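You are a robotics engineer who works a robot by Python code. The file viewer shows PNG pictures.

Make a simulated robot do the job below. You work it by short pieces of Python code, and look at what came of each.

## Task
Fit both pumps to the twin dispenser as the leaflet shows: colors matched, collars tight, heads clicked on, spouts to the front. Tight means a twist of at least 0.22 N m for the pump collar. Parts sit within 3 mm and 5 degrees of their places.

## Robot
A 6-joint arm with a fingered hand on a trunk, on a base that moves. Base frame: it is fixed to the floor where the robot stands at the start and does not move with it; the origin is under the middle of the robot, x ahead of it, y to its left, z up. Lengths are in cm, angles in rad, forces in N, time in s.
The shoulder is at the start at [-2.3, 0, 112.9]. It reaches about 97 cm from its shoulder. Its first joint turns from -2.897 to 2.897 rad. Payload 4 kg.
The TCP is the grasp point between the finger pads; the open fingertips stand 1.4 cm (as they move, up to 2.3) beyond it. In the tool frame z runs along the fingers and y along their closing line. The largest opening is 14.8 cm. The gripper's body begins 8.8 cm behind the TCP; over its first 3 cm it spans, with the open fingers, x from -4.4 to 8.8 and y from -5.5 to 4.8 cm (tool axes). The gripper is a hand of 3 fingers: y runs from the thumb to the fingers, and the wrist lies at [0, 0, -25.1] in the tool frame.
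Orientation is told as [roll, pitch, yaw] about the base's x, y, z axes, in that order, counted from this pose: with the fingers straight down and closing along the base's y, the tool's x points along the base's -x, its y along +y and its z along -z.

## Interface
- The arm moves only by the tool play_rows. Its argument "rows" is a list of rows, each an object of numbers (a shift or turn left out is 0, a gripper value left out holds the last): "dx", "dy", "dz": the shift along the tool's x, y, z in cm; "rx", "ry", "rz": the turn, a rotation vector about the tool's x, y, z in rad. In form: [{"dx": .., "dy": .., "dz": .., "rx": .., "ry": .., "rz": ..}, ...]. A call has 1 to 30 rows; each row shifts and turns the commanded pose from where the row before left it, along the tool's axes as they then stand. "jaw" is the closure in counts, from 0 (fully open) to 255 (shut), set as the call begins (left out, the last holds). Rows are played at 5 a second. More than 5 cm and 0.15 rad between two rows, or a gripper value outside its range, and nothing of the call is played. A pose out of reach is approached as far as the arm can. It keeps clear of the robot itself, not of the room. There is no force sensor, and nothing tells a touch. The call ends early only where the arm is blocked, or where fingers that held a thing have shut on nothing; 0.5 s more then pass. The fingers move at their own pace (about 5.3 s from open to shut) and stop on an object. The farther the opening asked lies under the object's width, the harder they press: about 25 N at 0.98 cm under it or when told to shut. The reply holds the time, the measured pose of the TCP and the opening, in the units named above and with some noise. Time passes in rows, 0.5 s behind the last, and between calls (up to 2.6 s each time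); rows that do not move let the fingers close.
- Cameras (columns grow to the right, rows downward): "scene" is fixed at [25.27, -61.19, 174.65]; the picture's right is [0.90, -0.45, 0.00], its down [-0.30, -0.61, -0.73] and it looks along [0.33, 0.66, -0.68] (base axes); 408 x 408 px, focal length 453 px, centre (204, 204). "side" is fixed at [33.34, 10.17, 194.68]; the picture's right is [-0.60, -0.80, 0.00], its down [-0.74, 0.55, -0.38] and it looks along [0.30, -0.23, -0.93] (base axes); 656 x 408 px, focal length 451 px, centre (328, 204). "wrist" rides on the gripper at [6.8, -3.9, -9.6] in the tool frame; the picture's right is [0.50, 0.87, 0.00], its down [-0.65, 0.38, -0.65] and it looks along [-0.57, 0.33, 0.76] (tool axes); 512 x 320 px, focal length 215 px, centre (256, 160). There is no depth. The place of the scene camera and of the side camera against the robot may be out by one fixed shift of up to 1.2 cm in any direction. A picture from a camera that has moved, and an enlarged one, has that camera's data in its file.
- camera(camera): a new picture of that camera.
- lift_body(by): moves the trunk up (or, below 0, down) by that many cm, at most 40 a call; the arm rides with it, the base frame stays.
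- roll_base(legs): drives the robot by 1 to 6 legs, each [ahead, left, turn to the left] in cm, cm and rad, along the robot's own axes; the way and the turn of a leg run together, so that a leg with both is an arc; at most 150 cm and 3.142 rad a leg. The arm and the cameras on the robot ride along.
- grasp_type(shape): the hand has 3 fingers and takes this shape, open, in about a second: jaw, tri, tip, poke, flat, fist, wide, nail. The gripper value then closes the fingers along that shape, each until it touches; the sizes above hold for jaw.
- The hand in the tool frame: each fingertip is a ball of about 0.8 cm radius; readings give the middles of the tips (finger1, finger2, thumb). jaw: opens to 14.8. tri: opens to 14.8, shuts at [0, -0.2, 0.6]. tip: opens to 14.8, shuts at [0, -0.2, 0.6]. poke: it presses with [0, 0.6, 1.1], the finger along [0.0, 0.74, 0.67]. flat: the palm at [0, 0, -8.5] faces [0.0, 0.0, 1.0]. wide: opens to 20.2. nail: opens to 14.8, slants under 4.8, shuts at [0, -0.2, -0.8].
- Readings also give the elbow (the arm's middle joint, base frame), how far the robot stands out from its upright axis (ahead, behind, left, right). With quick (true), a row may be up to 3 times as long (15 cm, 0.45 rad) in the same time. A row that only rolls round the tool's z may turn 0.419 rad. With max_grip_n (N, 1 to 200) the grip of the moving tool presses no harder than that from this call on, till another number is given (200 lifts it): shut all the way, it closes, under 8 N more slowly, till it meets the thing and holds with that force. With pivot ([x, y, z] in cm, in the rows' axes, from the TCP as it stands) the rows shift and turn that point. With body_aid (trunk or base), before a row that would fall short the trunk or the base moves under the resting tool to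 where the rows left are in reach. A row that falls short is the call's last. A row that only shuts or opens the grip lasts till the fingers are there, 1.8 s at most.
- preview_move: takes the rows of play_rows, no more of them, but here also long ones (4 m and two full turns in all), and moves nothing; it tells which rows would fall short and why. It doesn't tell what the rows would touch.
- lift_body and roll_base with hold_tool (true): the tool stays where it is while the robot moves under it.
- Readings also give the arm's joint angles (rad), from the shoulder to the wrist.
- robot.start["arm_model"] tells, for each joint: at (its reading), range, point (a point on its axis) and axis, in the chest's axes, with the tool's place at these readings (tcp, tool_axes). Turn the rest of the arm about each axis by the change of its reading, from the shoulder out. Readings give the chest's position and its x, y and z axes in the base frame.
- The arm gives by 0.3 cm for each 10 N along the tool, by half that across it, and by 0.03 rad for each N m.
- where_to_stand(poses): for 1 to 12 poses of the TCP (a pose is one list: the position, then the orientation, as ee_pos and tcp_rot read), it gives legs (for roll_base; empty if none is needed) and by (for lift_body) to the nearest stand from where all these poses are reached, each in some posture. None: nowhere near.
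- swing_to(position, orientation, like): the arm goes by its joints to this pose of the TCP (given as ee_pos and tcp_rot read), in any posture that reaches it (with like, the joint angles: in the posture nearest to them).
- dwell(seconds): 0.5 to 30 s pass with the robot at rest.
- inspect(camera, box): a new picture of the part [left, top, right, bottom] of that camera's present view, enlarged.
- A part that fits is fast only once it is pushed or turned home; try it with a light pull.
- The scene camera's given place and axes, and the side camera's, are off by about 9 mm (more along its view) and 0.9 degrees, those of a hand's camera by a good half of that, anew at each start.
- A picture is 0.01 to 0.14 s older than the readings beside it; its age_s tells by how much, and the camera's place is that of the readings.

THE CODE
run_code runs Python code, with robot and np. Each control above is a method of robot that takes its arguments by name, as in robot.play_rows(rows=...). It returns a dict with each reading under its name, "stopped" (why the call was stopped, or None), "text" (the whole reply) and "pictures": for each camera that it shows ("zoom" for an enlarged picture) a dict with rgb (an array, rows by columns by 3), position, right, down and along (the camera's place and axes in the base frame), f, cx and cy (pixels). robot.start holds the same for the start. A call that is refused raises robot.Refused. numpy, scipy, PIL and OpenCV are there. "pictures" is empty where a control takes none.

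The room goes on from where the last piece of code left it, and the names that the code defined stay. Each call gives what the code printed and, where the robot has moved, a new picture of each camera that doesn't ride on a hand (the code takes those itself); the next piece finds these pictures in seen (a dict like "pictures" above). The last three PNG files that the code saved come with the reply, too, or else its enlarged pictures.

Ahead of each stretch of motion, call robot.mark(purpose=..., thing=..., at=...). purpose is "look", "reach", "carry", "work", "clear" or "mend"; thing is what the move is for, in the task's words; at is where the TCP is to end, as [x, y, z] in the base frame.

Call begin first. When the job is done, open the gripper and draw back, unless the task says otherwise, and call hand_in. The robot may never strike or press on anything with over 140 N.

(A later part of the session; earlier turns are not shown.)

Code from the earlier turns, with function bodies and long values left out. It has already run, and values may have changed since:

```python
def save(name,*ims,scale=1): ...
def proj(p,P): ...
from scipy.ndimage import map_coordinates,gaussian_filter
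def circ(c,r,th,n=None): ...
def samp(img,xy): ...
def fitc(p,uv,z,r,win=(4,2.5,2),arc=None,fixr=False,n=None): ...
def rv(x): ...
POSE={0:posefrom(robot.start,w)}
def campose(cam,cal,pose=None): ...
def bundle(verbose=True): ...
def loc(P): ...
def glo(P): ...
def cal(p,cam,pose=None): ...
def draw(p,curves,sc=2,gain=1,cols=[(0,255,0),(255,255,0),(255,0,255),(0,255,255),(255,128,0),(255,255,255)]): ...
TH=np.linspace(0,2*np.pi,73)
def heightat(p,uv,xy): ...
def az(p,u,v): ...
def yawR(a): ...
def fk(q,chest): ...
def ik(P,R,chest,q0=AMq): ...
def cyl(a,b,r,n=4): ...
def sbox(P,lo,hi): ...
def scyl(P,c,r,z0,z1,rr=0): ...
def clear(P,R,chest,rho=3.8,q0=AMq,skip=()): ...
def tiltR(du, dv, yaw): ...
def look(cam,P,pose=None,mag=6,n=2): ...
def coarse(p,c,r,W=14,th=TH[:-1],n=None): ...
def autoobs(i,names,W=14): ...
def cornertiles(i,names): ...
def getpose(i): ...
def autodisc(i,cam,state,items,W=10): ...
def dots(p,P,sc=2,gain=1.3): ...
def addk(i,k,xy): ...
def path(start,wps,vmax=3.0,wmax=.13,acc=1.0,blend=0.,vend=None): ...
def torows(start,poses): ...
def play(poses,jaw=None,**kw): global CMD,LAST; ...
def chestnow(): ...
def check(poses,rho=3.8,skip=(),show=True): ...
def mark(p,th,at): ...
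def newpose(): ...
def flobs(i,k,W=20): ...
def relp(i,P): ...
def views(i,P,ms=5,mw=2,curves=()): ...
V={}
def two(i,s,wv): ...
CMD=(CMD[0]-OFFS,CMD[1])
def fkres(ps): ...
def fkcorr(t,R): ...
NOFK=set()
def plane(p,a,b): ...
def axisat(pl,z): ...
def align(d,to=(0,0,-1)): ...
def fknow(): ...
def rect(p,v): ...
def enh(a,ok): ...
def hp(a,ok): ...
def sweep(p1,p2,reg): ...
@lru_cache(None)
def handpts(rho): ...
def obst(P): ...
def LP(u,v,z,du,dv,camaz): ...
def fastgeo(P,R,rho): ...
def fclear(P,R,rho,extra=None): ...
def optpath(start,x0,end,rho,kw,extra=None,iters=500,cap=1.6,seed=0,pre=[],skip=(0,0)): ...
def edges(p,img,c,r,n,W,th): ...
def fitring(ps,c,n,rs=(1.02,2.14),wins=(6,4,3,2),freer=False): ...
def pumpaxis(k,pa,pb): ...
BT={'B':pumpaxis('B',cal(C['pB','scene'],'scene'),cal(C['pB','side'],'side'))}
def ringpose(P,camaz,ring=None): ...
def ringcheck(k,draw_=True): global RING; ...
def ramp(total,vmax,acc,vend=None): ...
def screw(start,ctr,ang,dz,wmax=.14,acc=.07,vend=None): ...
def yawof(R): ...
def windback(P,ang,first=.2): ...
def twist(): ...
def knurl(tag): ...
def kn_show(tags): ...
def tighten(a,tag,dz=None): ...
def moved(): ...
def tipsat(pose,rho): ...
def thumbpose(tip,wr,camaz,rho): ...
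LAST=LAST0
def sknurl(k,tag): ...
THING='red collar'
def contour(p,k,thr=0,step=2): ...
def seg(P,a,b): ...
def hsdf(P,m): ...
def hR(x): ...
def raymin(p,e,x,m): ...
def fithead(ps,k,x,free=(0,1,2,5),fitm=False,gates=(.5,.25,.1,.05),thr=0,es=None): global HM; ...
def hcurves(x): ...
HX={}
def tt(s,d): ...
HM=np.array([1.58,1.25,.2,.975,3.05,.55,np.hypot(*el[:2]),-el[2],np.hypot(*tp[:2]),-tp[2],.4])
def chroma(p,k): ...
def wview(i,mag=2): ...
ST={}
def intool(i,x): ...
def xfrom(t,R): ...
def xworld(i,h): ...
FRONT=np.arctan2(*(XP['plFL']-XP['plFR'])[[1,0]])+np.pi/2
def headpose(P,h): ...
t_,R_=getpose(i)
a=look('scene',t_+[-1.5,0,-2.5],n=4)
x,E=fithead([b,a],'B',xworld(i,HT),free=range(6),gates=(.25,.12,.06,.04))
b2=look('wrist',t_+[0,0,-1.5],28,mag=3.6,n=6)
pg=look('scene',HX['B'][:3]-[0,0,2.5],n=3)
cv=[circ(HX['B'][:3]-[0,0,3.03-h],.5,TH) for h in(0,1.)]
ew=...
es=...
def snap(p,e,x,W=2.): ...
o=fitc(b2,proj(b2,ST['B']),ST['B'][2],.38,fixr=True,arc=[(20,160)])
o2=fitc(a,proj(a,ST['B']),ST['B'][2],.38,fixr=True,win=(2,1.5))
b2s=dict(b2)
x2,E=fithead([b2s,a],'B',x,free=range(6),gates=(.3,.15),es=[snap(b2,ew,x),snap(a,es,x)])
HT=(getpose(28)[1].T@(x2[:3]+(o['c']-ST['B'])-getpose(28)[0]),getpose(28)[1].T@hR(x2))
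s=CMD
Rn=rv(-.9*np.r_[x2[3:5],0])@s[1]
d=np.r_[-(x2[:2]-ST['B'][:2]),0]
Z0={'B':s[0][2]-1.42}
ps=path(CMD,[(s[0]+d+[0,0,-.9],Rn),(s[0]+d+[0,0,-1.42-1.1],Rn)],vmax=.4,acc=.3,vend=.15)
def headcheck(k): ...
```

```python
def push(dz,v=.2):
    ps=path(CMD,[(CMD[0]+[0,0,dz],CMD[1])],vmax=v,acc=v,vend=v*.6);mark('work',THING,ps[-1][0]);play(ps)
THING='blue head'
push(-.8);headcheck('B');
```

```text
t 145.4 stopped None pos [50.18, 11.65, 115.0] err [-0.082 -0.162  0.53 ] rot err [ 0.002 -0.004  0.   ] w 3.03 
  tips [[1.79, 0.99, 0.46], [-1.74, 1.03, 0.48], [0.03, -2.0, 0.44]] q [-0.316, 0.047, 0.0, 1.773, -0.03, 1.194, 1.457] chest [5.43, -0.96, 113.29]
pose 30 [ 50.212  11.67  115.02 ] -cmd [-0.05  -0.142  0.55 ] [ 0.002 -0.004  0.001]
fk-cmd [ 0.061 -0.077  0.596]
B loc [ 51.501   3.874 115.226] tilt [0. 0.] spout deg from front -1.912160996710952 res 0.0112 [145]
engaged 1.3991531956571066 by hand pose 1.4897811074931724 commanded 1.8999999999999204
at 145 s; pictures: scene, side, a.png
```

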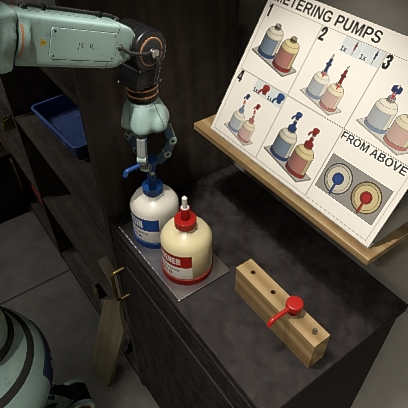

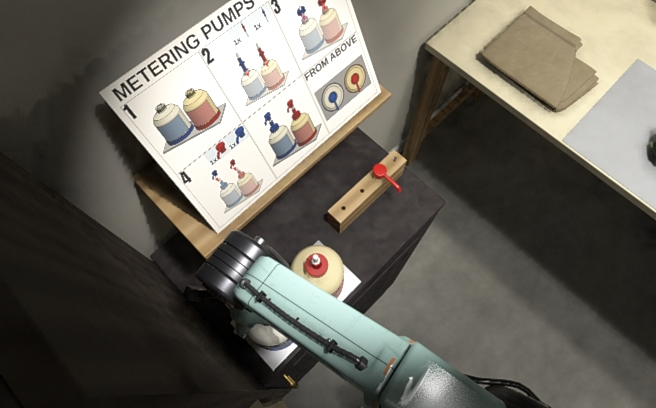

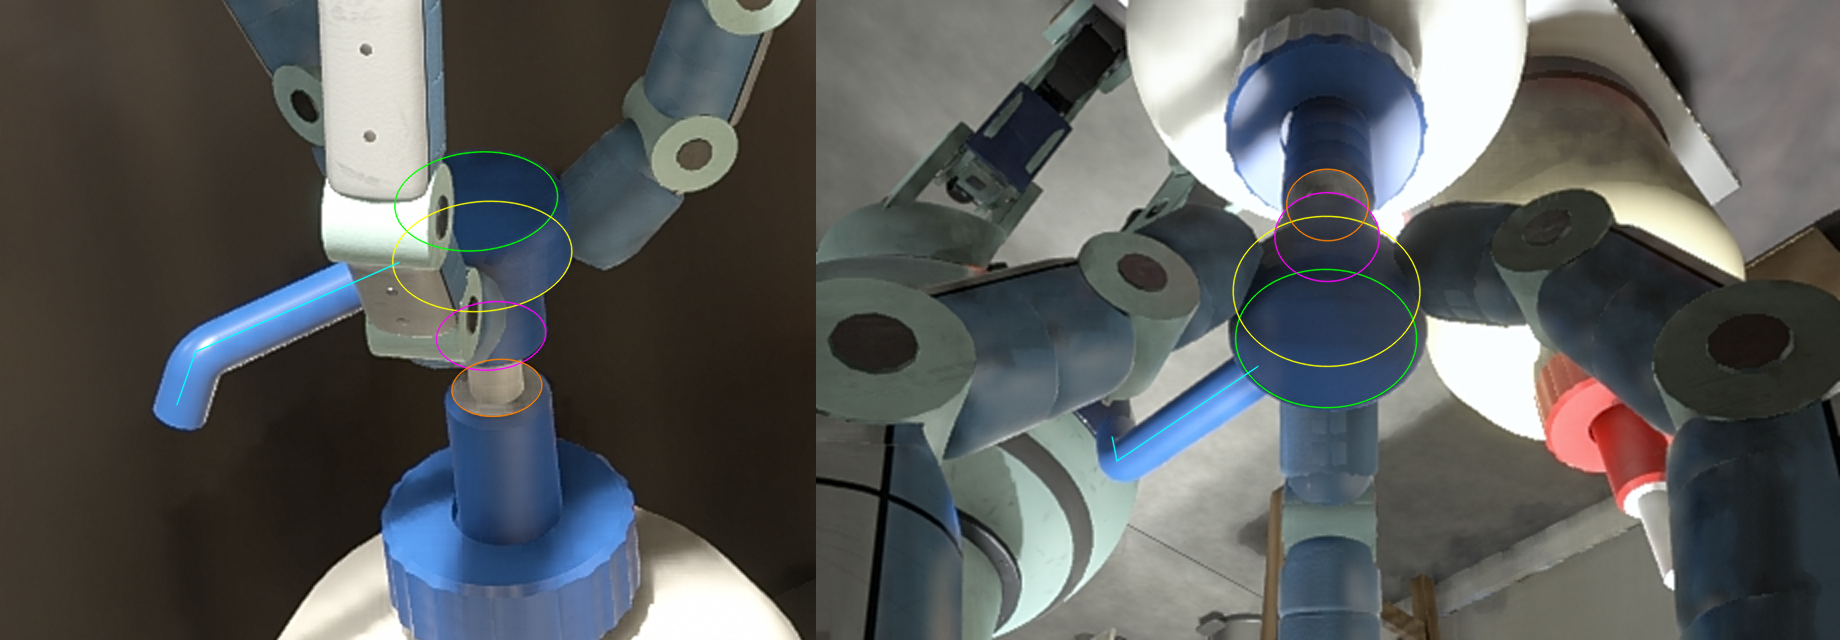

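```python
push(-.5);headcheck('B');
```

```text
t 146.4 stopped None pos [50.28, 11.71, 114.7] err [ 0.018 -0.102  0.73 ] rot err [ 0.006 -0.008  0.   ] w 3.02 
  tips [[1.86, 1.04, 0.52], [-1.74, 1.03, 0.48], [0.03, -2.0, 0.44]] q [-0.314, 0.047, 0.0, 1.78, -0.03, 1.183, 1.457] chest [5.45, -1.03, 113.25]
pose 31 [ 50.172  11.704 114.8  ] -cmd [-0.09  -0.108  0.829] [ 0.006 -0.007 -0.001]
fk-cmd [ 0.117 -0.136  0.859]
B loc [ 51.501   3.874 115.064] tilt [0. 0.] spout deg from front -1.0837892426558255 res 0.0111 [143]
engaged 1.560384554166376 by hand pose 1.7183481533230633 commanded 2.399999999999906
at 146 s; pictures: scene, side, a.png
```

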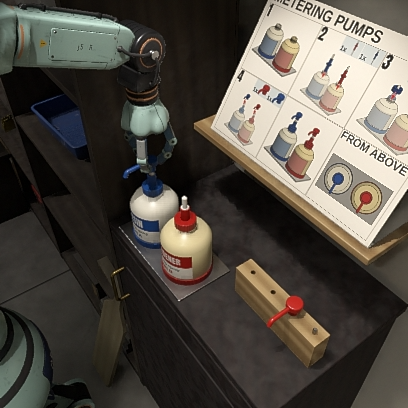

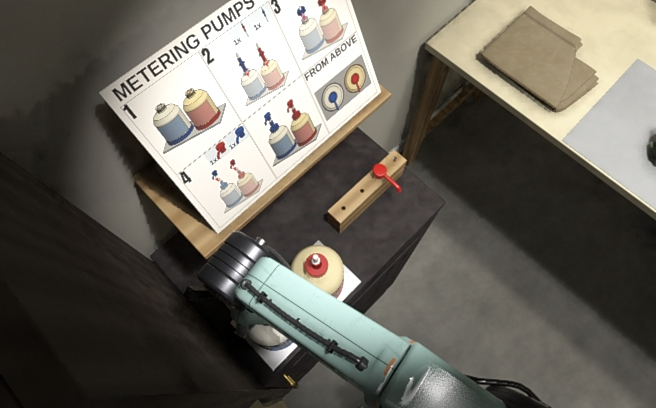

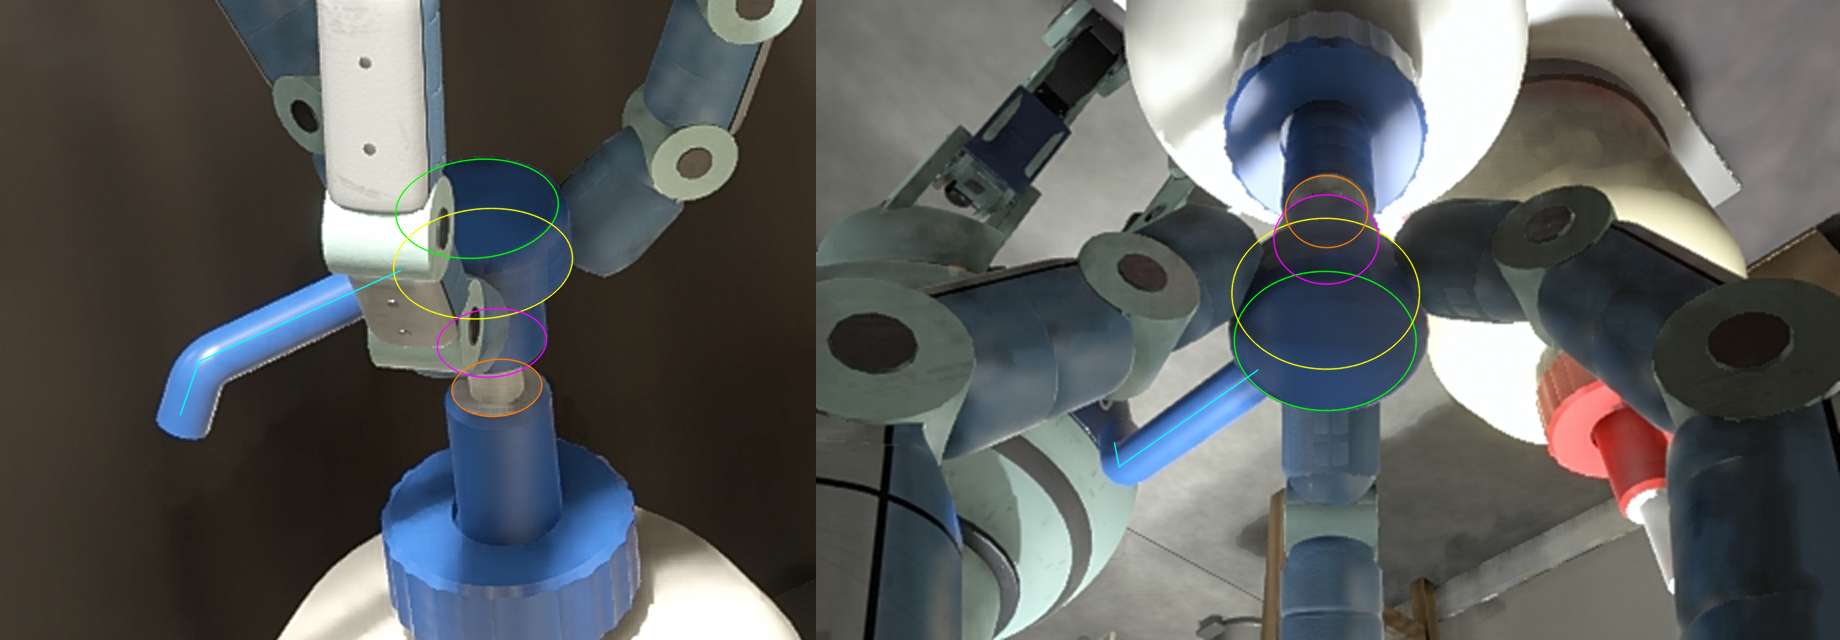

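```python
push(-.3);headcheck('B');
```

```text
t 146.9 stopped None pos [50.3, 11.67, 114.68] err [ 0.038 -0.142  1.01 ] rot err [ 0.008 -0.007  0.001] w 3.08 
  tips [[1.74, 0.98, 0.45], [-1.71, 0.96, 0.38], [0.03, -2.08, 0.47]] q [-0.312, 0.047, 0.0, 1.78, -0.028, 1.182, 1.454] chest [5.43, -1.0, 113.24]
pose 32 [ 50.187  11.666 114.781] -cmd [-0.075 -0.146  1.11 ] [ 0.008 -0.007 -0.   ]
fk-cmd [ 0.151 -0.167  1.157]
B loc [ 51.501   3.874 115.059] tilt [0. 0.] spout deg from front -1.049349735101572 res 0.0098 [142]
engaged 1.5657434885862358 by hand pose 1.729079364861576 commanded 2.699999999999875
at 147 s; pictures: scene, side, a.png
```

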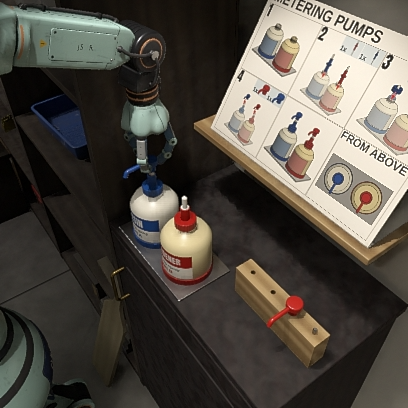

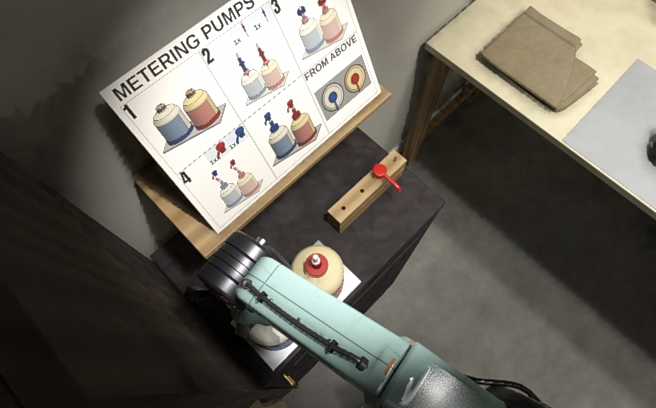

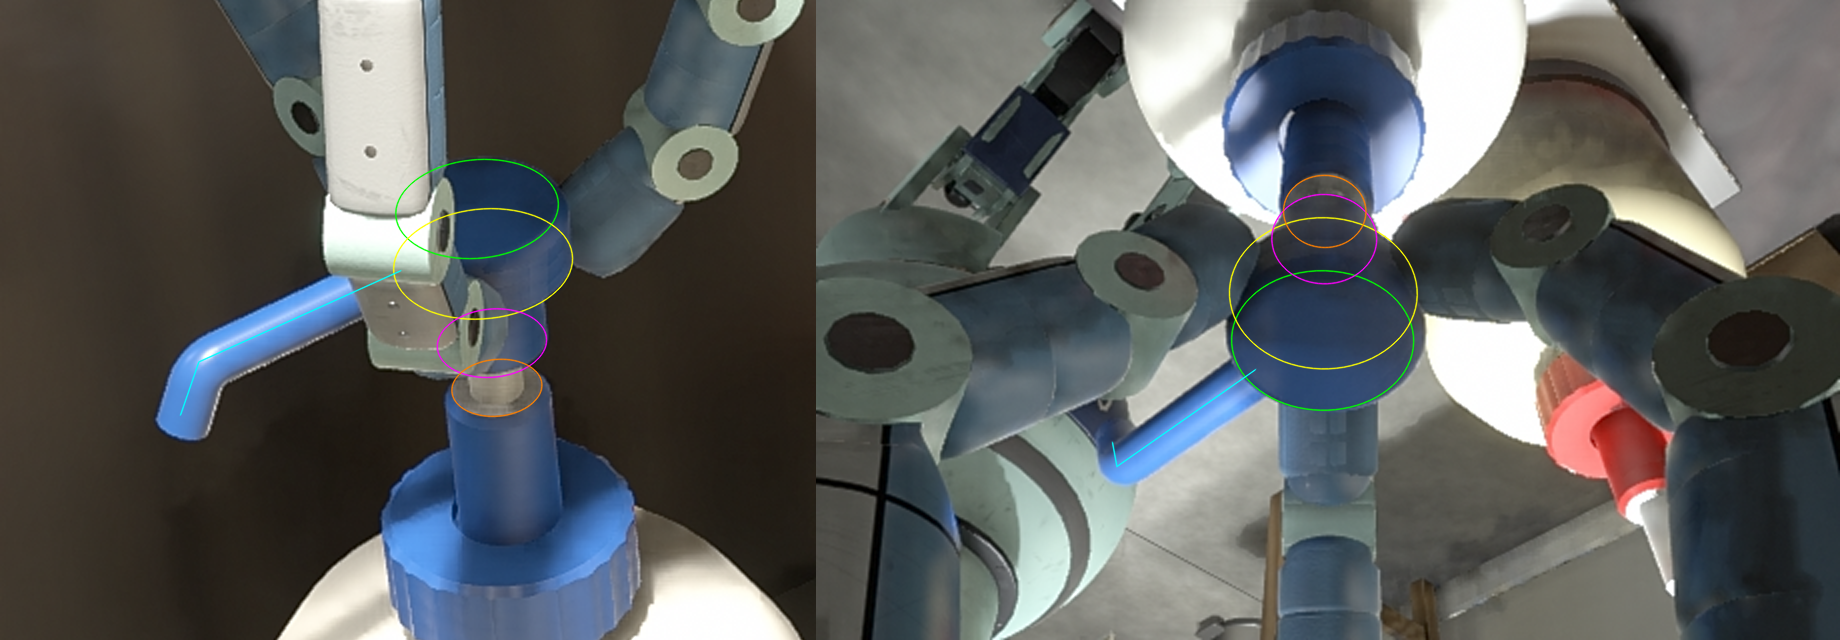

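```python
push(1.42,.35);headcheck('B');
```

```text
t 148.3 stopped None pos [50.33, 11.71, 114.87] err [ 0.068 -0.102 -0.22 ] rot err [0.001 0.001 0.   ] w 3.01 
  tips [[1.82, 0.94, 0.37], [-1.75, 1.03, 0.47], [-0.02, -2.14, 0.53]] q [-0.314, 0.047, 0.0, 1.773, -0.031, 1.197, 1.457] chest [5.42, -1.0, 113.25]
pose 33 [ 50.234  11.689 114.996] -cmd [-0.027 -0.123 -0.094] [0.002 0.    0.001]
fk-cmd [ 0.022 -0.205 -0.027]
B loc [ 51.501   3.874 115.091] tilt [0. 0.] spout deg from front -1.4704297730006601 res 0.0138 [145]
engaged 1.5343583728277963 by hand pose 1.5038610857463084 commanded 1.2799999999998164
at 148 s; pictures: scene, side, a.png
```

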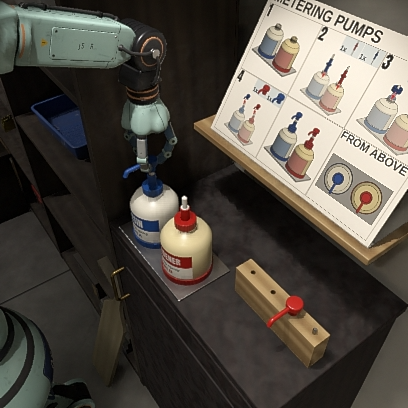

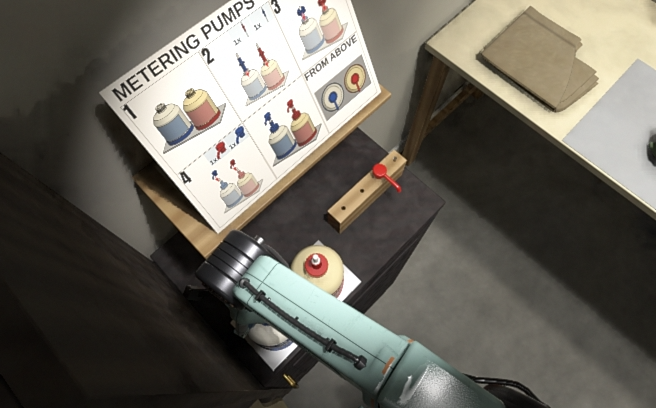

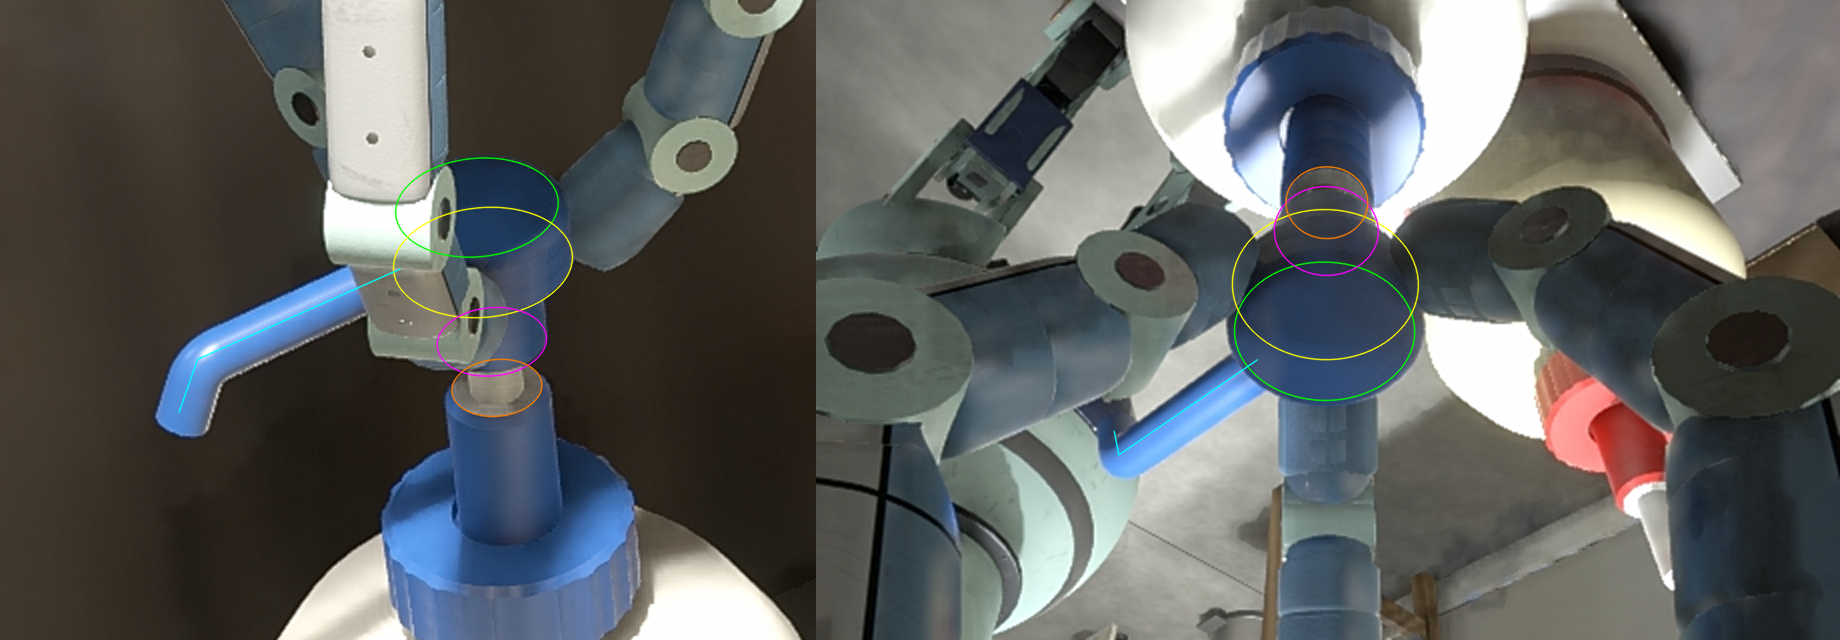

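```python
_ob=obst
def obst(P):
    o=_ob(P)
    for k,x in HEADON.items(): o['head'+k]=hsdf((P-x[:3])@hR(x),HM)
    return o
HEADON={'B':np.r_[ST['B'][:2],115.1,0,0,FRONT]}
hr=loc(HX['R'][:3]+[0,.22,0]);gH=LP(hr[0],hr[1],103.15,0,0,73);pre=(gH[0]+[0,0,3.6],gH[1])
ps=path(CMD,[(CMD[0]+[0,0,3.3],CMD[1]),LP(52.3,-10,117.6,0,0,55),LP(55.3,-27,111,0,0,70),pre,gH],vmax=2.7,wmax=.13,acc=.7,vend=.3,blend=1.6)
cl=[round(float(fclear(*p,3.2)),1) for p in ps];print(cl);assert min(cl)>.5
mark('clear','blue head',CMD[0]+[0,0,3]);play([CMD],jaw=172)
mark('reach','red head',gH[0]);play(ps)
i=newpose();POSE[i]=((POSE[i][0]+fknow()[0])/2,POSE[i][1]);t_,R_=getpose(i);print(t_-HX['R'][:3])
x,E=fithead([wview(i)],'R',HX['R'],free=(0,1,5),gates=(.3,.15,.06));print('head rel TCP',x[:3]-t_)
views(i,t_,mw=1.8,curves=hcurves(HX['R']))
pd=look('side',ST['B']+[-2,0,1],n=3);xb,E=fithead([pd],'B',HEADON['B'],free=(0,1,5),gates=(.2,.1,.05));save('b.png',draw(pd,hcurves(xb),2))
```

```text
[1.2, 2.2, 2.5, 2.0, 2.1, 3.5, 3.3, 3.5, 1.9, 2.0, 3.2, 3.2, 2.8, 2.4, 2.2, 2.2, 2.3, 2.0, 1.7, 1.7, 1.8, 1.9, 2.1, 2.3]
t 149.3 stopped None pos [50.24, 11.7, 115.39] err [-0.022 -0.112  0.3  ] rot err [ 0.002 -0.001  0.   ] w 4.94 
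  tips [[2.68, 1.56, 0.55], [-2.66, 1.6, 0.63], [-0.06, -3.25, 0.49]] q [-0.314, 0.047, 0.0, 1.768, -0.031, 1.203, 1.457] chest [5.4, -1.03, 113.25]
t 154.6 stopped None pos [62.67, -25.93, 103.37] err [ 0.063 -0.409  0.22 ] rot err [-0.002  0.003 -0.005] w 5.04 
  tips [[2.77, 1.58, 0.52], [-2.78, 1.55, 0.54], [-0.06, -3.25, 0.49]] q [0.447, 0.569, 0.0, 1.319, 0.058, 1.138, 0.204] chest [5.4, -1.03, 113.25]
pose 34 [ 62.612 -25.874 103.411] -cmd [ 0.006 -0.353  0.261] [-0.002  0.003 -0.005]
[-0.013 -0.145  0.096]
R loc [ 57.877 -35.12  103.268] tilt [0. 0.] spout deg from front -0.4156931849454111 res 0.0155 [234]
head rel TCP [ 0.011  0.122 -0.096]
B loc [ 51.499   3.85  115.1  ] tilt [0. 0.] spout deg from front -0.5283569169278906 res 0.0087 [197]
at 155 s; pictures: scene, side, a.png, b.png
```

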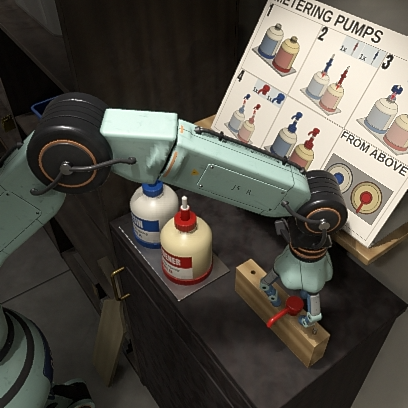

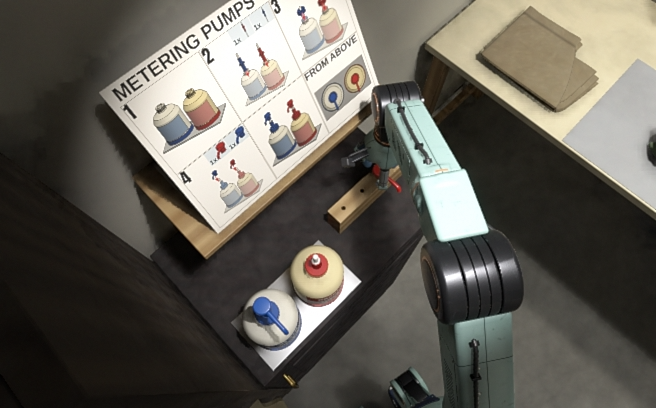

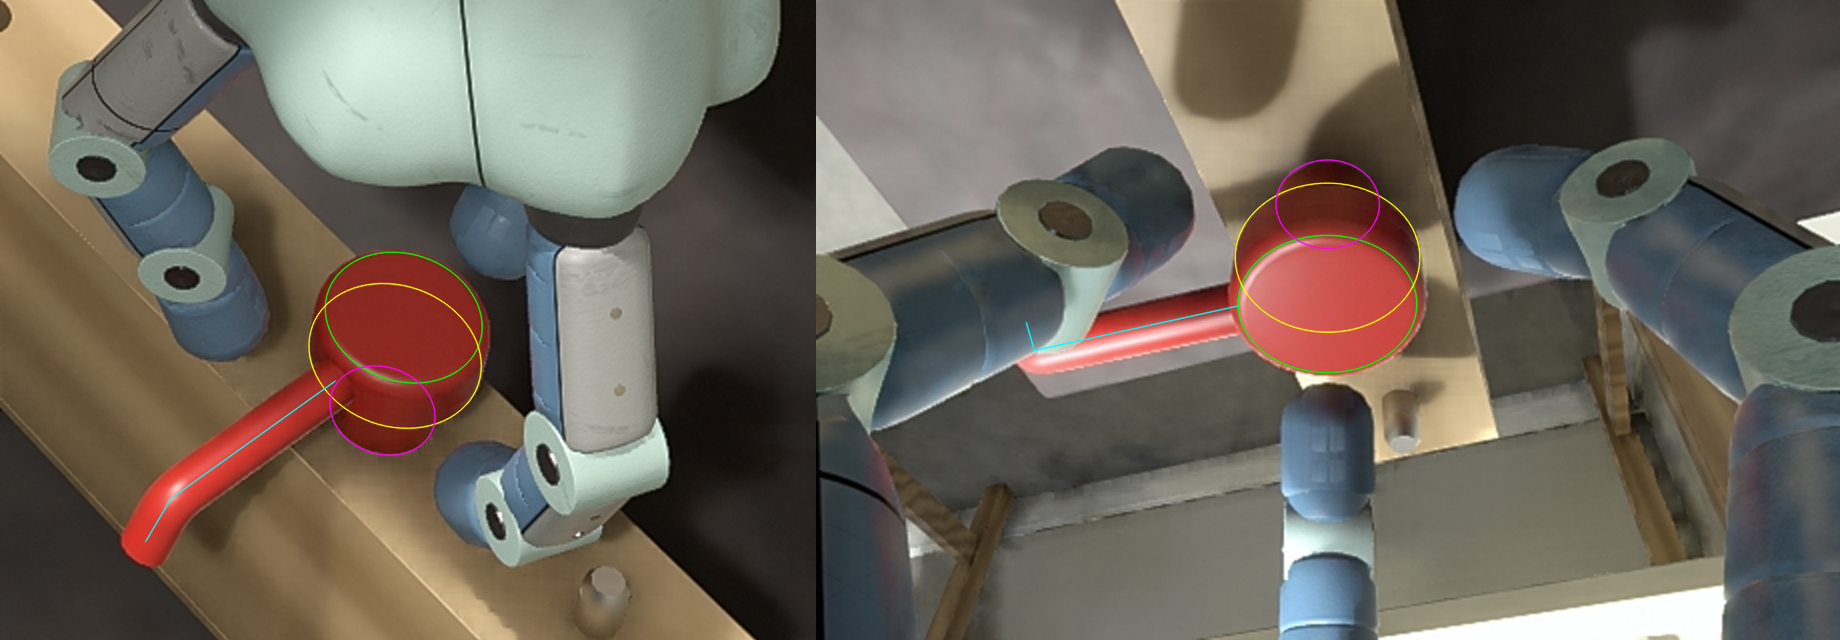

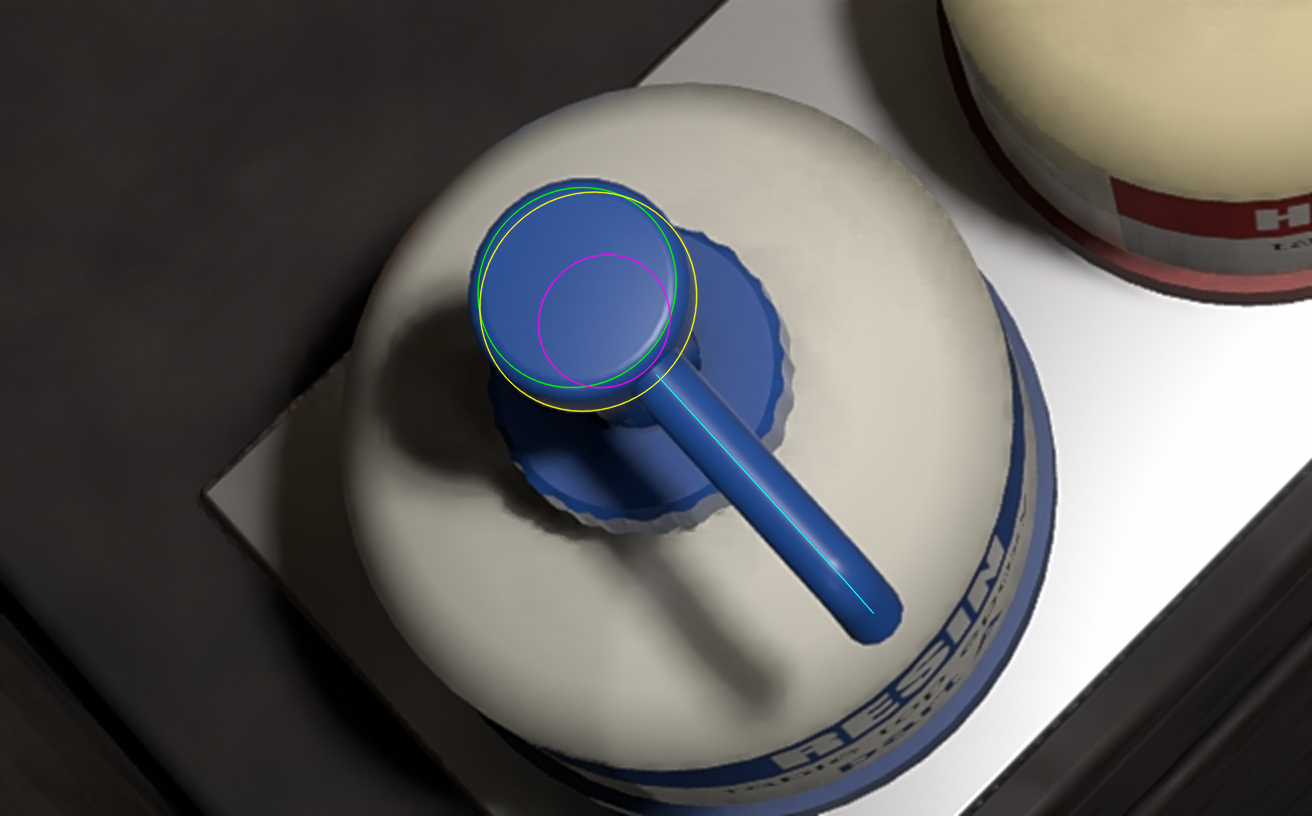

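```python
THING='red head'
g2=(CMD[0]+[0,.06,-.06],CMD[1]);play([g2]*5,jaw=255,max_grip_n=12)
assert 2.6<LAST['gripper_width']<3.3
i=newpose();NOFK.add(i);POSE[i]=((POSE[i][0]+fknow()[0])/2,POSE[i][1]);t_,R_=getpose(i)
a=look('scene',t_+[-1,-1,-1],n=3);x,E=fithead([wview(i),a],'R',HX['R'],free=range(6),gates=(.3,.15,.06));print('head rel TCP',x[:3]-t_)
x[3:5]=0;HT=intool(i,x)
e=headpose(ST['R']+[0.0,.17,3.03+1.2],HT)
ps=path(CMD,[(CMD[0]+[0,0,4.0],CMD[1]),LP(54.3,-25,113.5,0,0,73),LP(52.2,-14,118.2,0,0,73),e],vmax=2.6,wmax=.13,acc=.5,vend=.35,blend=1.8)
wc=check(ps,2.3,show=False);print(len(ps),wc);assert wc>1
mark('carry',THING,e[0]-[0,0,2.9])
play(ps,max_grip_n=22);i=newpose();POSE[i]=((POSE[i][0]+fknow()[0])/2,POSE[i][1]);t_,R_=getpose(i)
a=look('scene',t_+[-1.5,0,-2.5],n=4);b=wview(i,1.7);b2=look('wrist',t_+[0,0,-1.5],i,mag=3.3,n=6)
o=fitc(b2,coarse(b2,ST['R'],.38,6,th=np.radians(np.arange(10,150,4))),ST['R'][2],.38,fixr=True,arc=[(20,160)]);print('stem in wrist',o['c']-ST['R'],o['res'])
o2=fitc(a,proj(a,ST['R']),ST['R'][2],.38,fixr=True,win=(2,1.5));print('stem in scene',o2['c']-ST['R'],o2['res'])
b2s=dict(b2);b2s['position']=b2['position']-(o['c']-ST['R'])
x2,E=fithead([b2s,a],'R',xworld(i,HT),free=range(6),gates=(.25,.12,.06,.04))
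print('top',x2[:3]-ST['R'],'socket',x2[:3]+hR(x2)@[0,0,-HM[4]]-ST['R'])
cv=hcurves(x2)+[circ(ST['R'],.38,TH)];V[i]=(a,b)
save('a.png',draw(a,cv,2,1.3)[88:728],draw(b2s,cv,2,1.5))
```

```text
t 156.9 stopped None pos [62.72, -25.66, 103.16] err [ 0.113 -0.199  0.07 ] rot err [-0.002  0.003 -0.005] w 2.82 
  tips [[1.76, 1.11, 0.52], [-1.76, 1.14, 0.55], [-0.01, -2.13, 0.57]] q [0.443, 0.571, 0.0, 1.321, 0.058, 1.134, 0.206] chest [5.4, -1.03, 113.25]
pose 35 [ 62.619 -25.738 103.191] -cmd [ 0.012 -0.278  0.101] [-0.002  0.002 -0.006]
R loc [ 57.921 -34.979 103.22 ] tilt [-0.02  -0.006] spout deg from front 0.22784238283807667 res 0.01 [137, 249]
head rel TCP [-0.021  0.098  0.065]
19 1.65
t 161.4 stopped None pos [52.33, -1.25, 117.81] err [ 0.011 -0.313  0.045] rot err [ 0.     0.    -0.002] w 2.86 
  tips [[1.79, 0.98, 0.52], [-1.65, 0.96, 0.59], [-0.04, -2.11, 0.47]] q [0.002, 0.031, 0.0, 1.702, -0.003, 1.279, 0.679] chest [5.41, -1.03, 113.25]
pose 36 [ 52.342  -1.173 117.811] -cmd [ 0.023 -0.237  0.046] [-0.     0.001 -0.003]
stem in wrist [-0.021  0.02   0.   ] 0.19407896805537217
stem in scene [-0.005  0.026  0.   ] 0.4614468401513014
R loc [ 51.508  -9.068 117.96 ] tilt [-0.053 -0.019] spout deg from front 0.07989839524037734 res 0.0099 [161, 189]
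top [-0.008  0.002  4.359] socket [ 0.05  -0.16   1.338]
at 161 s; pictures: scene, side, a.png
```

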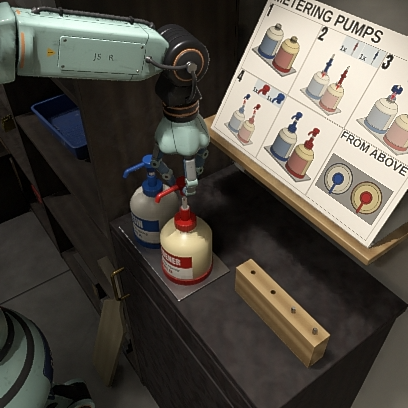

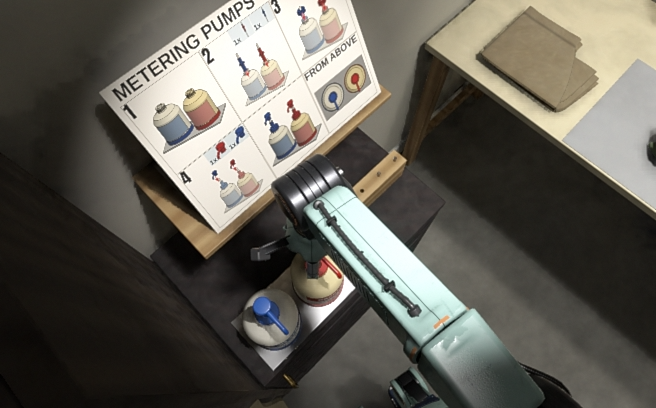

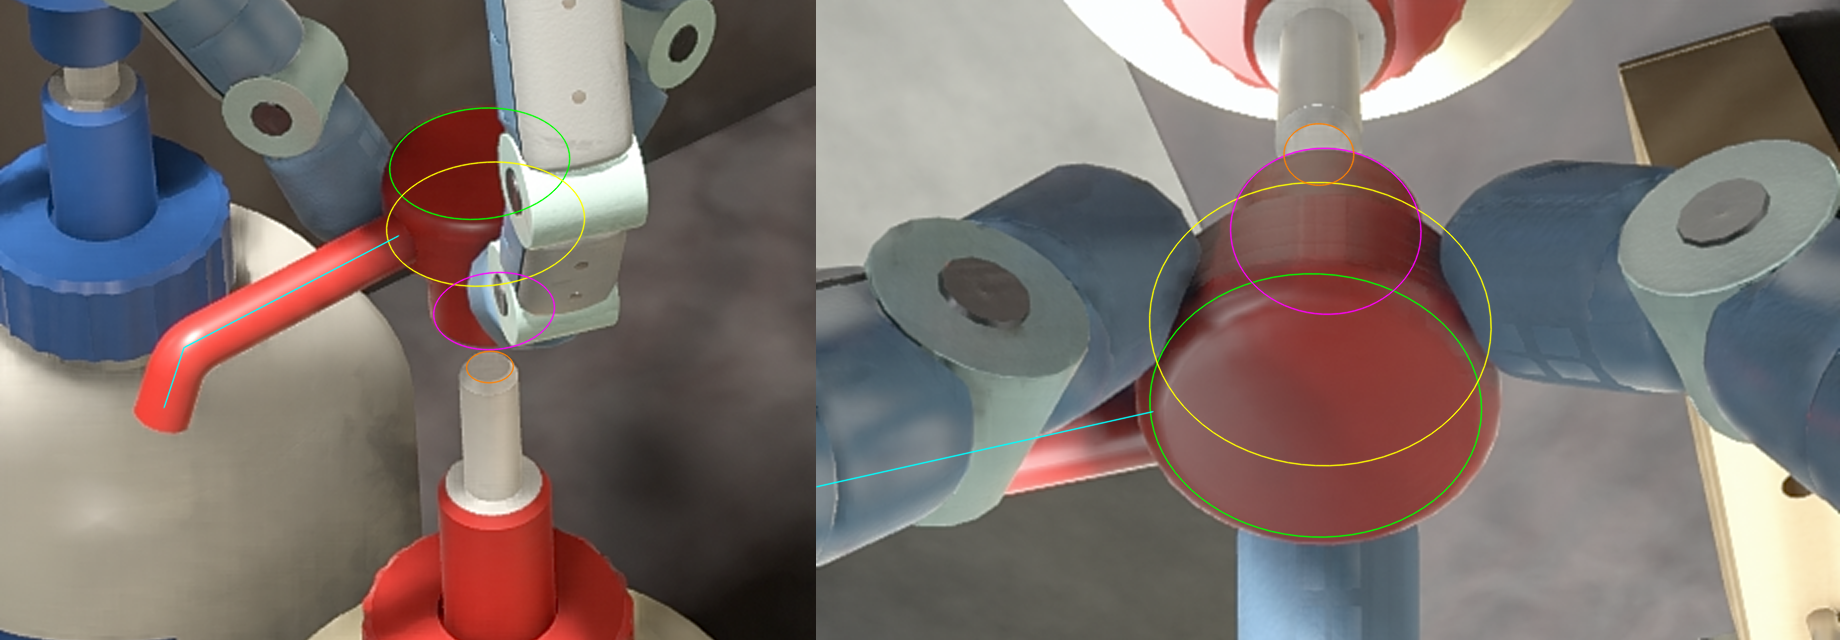

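```python
save('a.png',draw(b2,[],3,1.7));save('b.png',draw(a,[],4,1.4)[330:1250,240:1250])
```

```text
at 161 s; pictures: a.png, b.png
```

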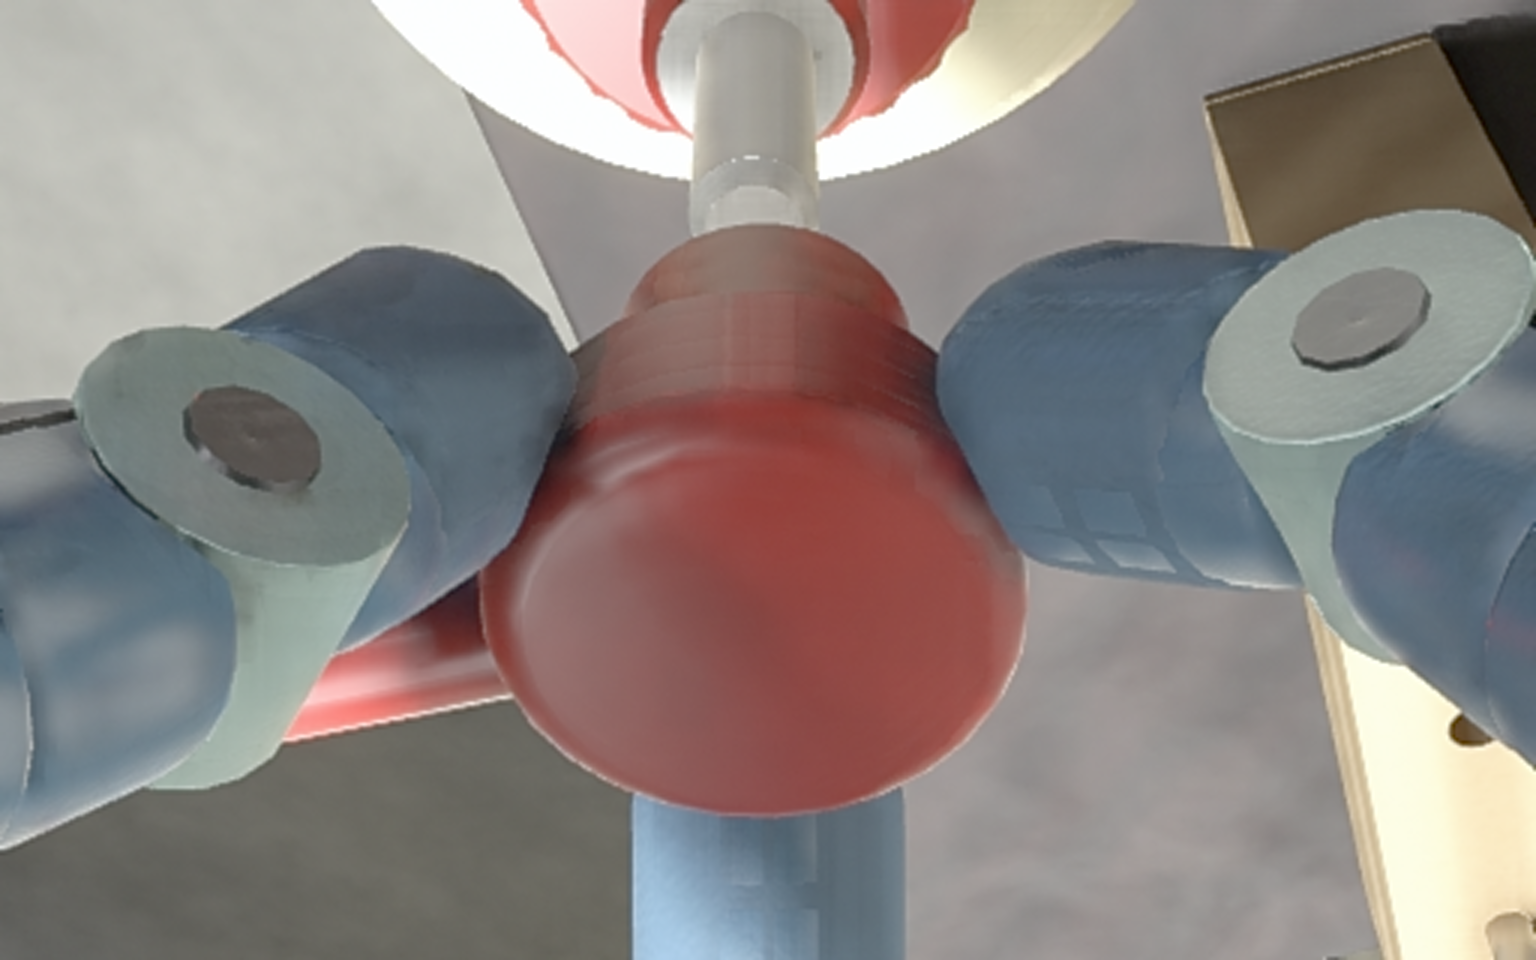

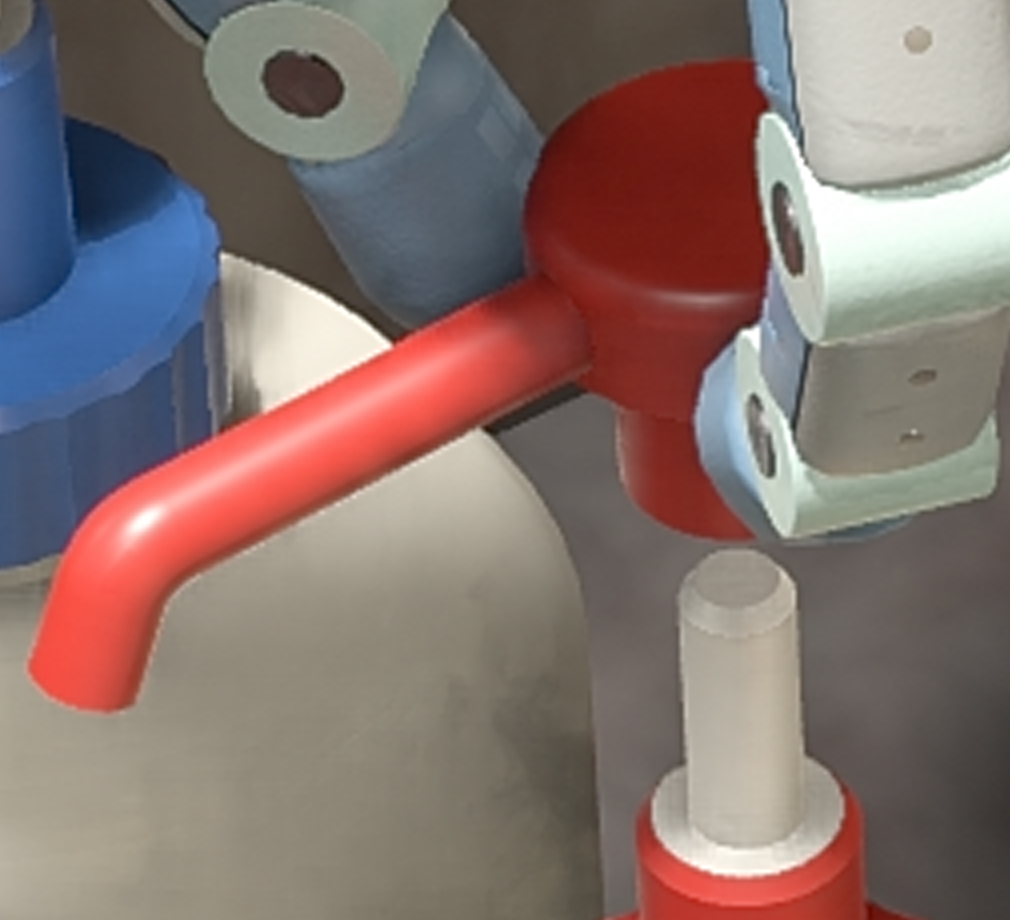

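```python
ew=np.array([(632,295),(652,266),(680,244),(720,228),(765,224),(805,229),(845,246),(880,274),(902,310),(590,337),(612,324),(922,341),(480,590),(525,715),(570,757),(620,789),(690,811),(760,816),(840,808),(920,775),(975,728),(1012,670),(1026,600),(490,702),(400,720),(310,739)])/3
es=(np.array([(740,59),(690,61),(640,73),(595,95),(555,128),(528,185),(526,240),(598,396),(616,425),(619,465),(634,502),(665,524),(705,537),(740,540),(500,292),(420,331),(320,385),(200,449),(560,386),(440,447),(330,504),(220,561)])+[240,330])/4
x2,E=fithead([b2s,a],'R',x2,free=range(6),gates=(.3,.15),es=[snap(b2,ew,x2),snap(a,es,x2)])
print('top',x2[:3]-ST['R'],'socket',x2[:3]+hR(x2)@[0,0,-HM[4]]-ST['R'])
save('a.png',draw(b2s,hcurves(x2),2,1.7),draw(a,hcurves(x2),3,1.4)[250:890,180:950])
```

```text
R loc [ 51.509  -9.137 117.957] tilt [-0.026 -0.011] spout deg from front 0.17065669101316416 res 0.0116 [25, 22]
top [ 0.003 -0.067  4.357] socket [ 0.037 -0.145  1.332]
at 161 s; pictures: a.png
```

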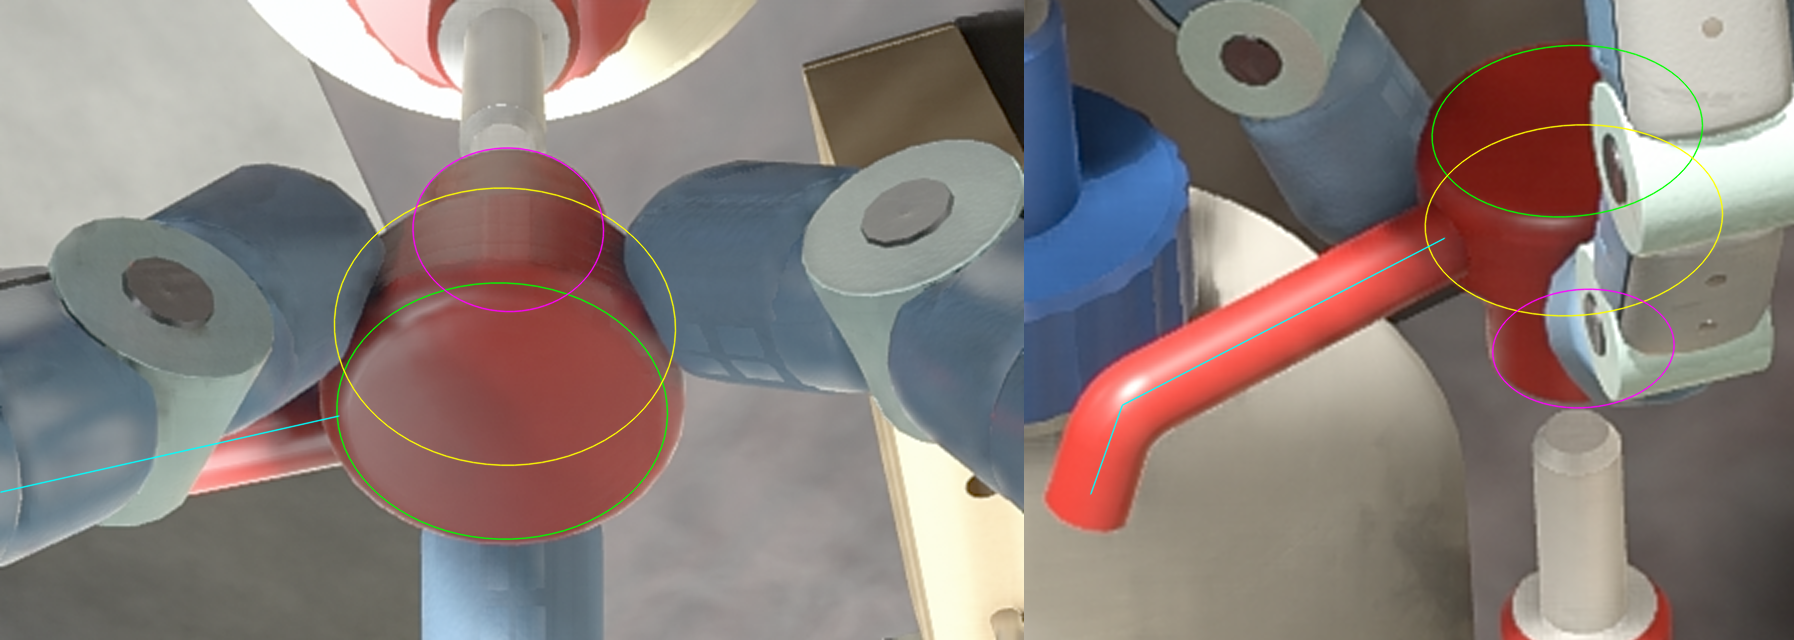

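```python
t_,R_=getpose(36);HT=(R_.T@(x2[:3]+(o['c']-ST['R'])-t_),R_.T@hR(x2))
s=CMD;Rn=rv(-.9*np.r_[x2[3:5],0])@s[1];d=np.r_[-(x2[:2]-ST['R'][:2]),0]
Z0['R']=s[0][2]-1.33
ps=path(CMD,[(s[0]+d+[0,0,-.8],Rn),(s[0]+d+[0,0,-1.33-.8],Rn)],vmax=.4,acc=.3,vend=.15)
mark('carry',THING,ps[-1][0]);play(ps);x=headcheck('R')
assert ST['R'][2]-(x[2]-HM[4])>.45
push(-1.8,.25);headcheck('R');
```

```text
t 163.2 stopped None pos [52.22, -1.03, 115.78] err [-0.096 -0.16   0.145] rot err [-0.007 -0.005 -0.002] w 2.91 
  tips [[1.79, 0.98, 0.52], [-1.65, 0.96, 0.59], [-0.04, -2.11, 0.47]] q [0.012, 0.047, 0.0, 1.742, 0.017, 1.232, 0.661] chest [5.38, -1.03, 113.25]
pose 37 [ 52.252  -1.111 115.848] -cmd [-0.064 -0.241  0.213] [-0.006 -0.005 -0.002]
fk-cmd [-0.008 -0.265  0.219]
R loc [ 51.516  -9.071 116.037] tilt [0. 0.] spout deg from front -0.11718654476857182 res 0.0138 [187]
engaged 0.5891281360868703 by hand pose 0.6785944755223596 commanded 0.7999999999999545
t 165.0 stopped None pos [52.37, -1.07, 114.71] err [ 0.054 -0.2    0.875] rot err [-0.004 -0.004 -0.002] w 3.1 
  tips [[1.72, 0.97, 0.4], [-1.65, 0.96, 0.59], [-0.03, -2.04, 0.35]] q [0.014, 0.059, 0.0, 1.759, 0.021, 1.204, 0.658] chest [5.28, -0.96, 113.24]
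pose 38 [ 52.314  -1.074 114.735] -cmd [-0.003 -0.204  0.899] [-0.002 -0.004 -0.002]
fk-cmd [ 0.151 -0.266  0.918]
R loc [ 51.516  -9.071 115.135] tilt [0. 0.] spout deg from front -0.4322728447499742 res 0.0113 [210]
engaged 1.4911763170806722 by hand pose 1.7852691402094507 commanded 2.599999999999909
at 165 s; pictures: scene, side, a.png
```

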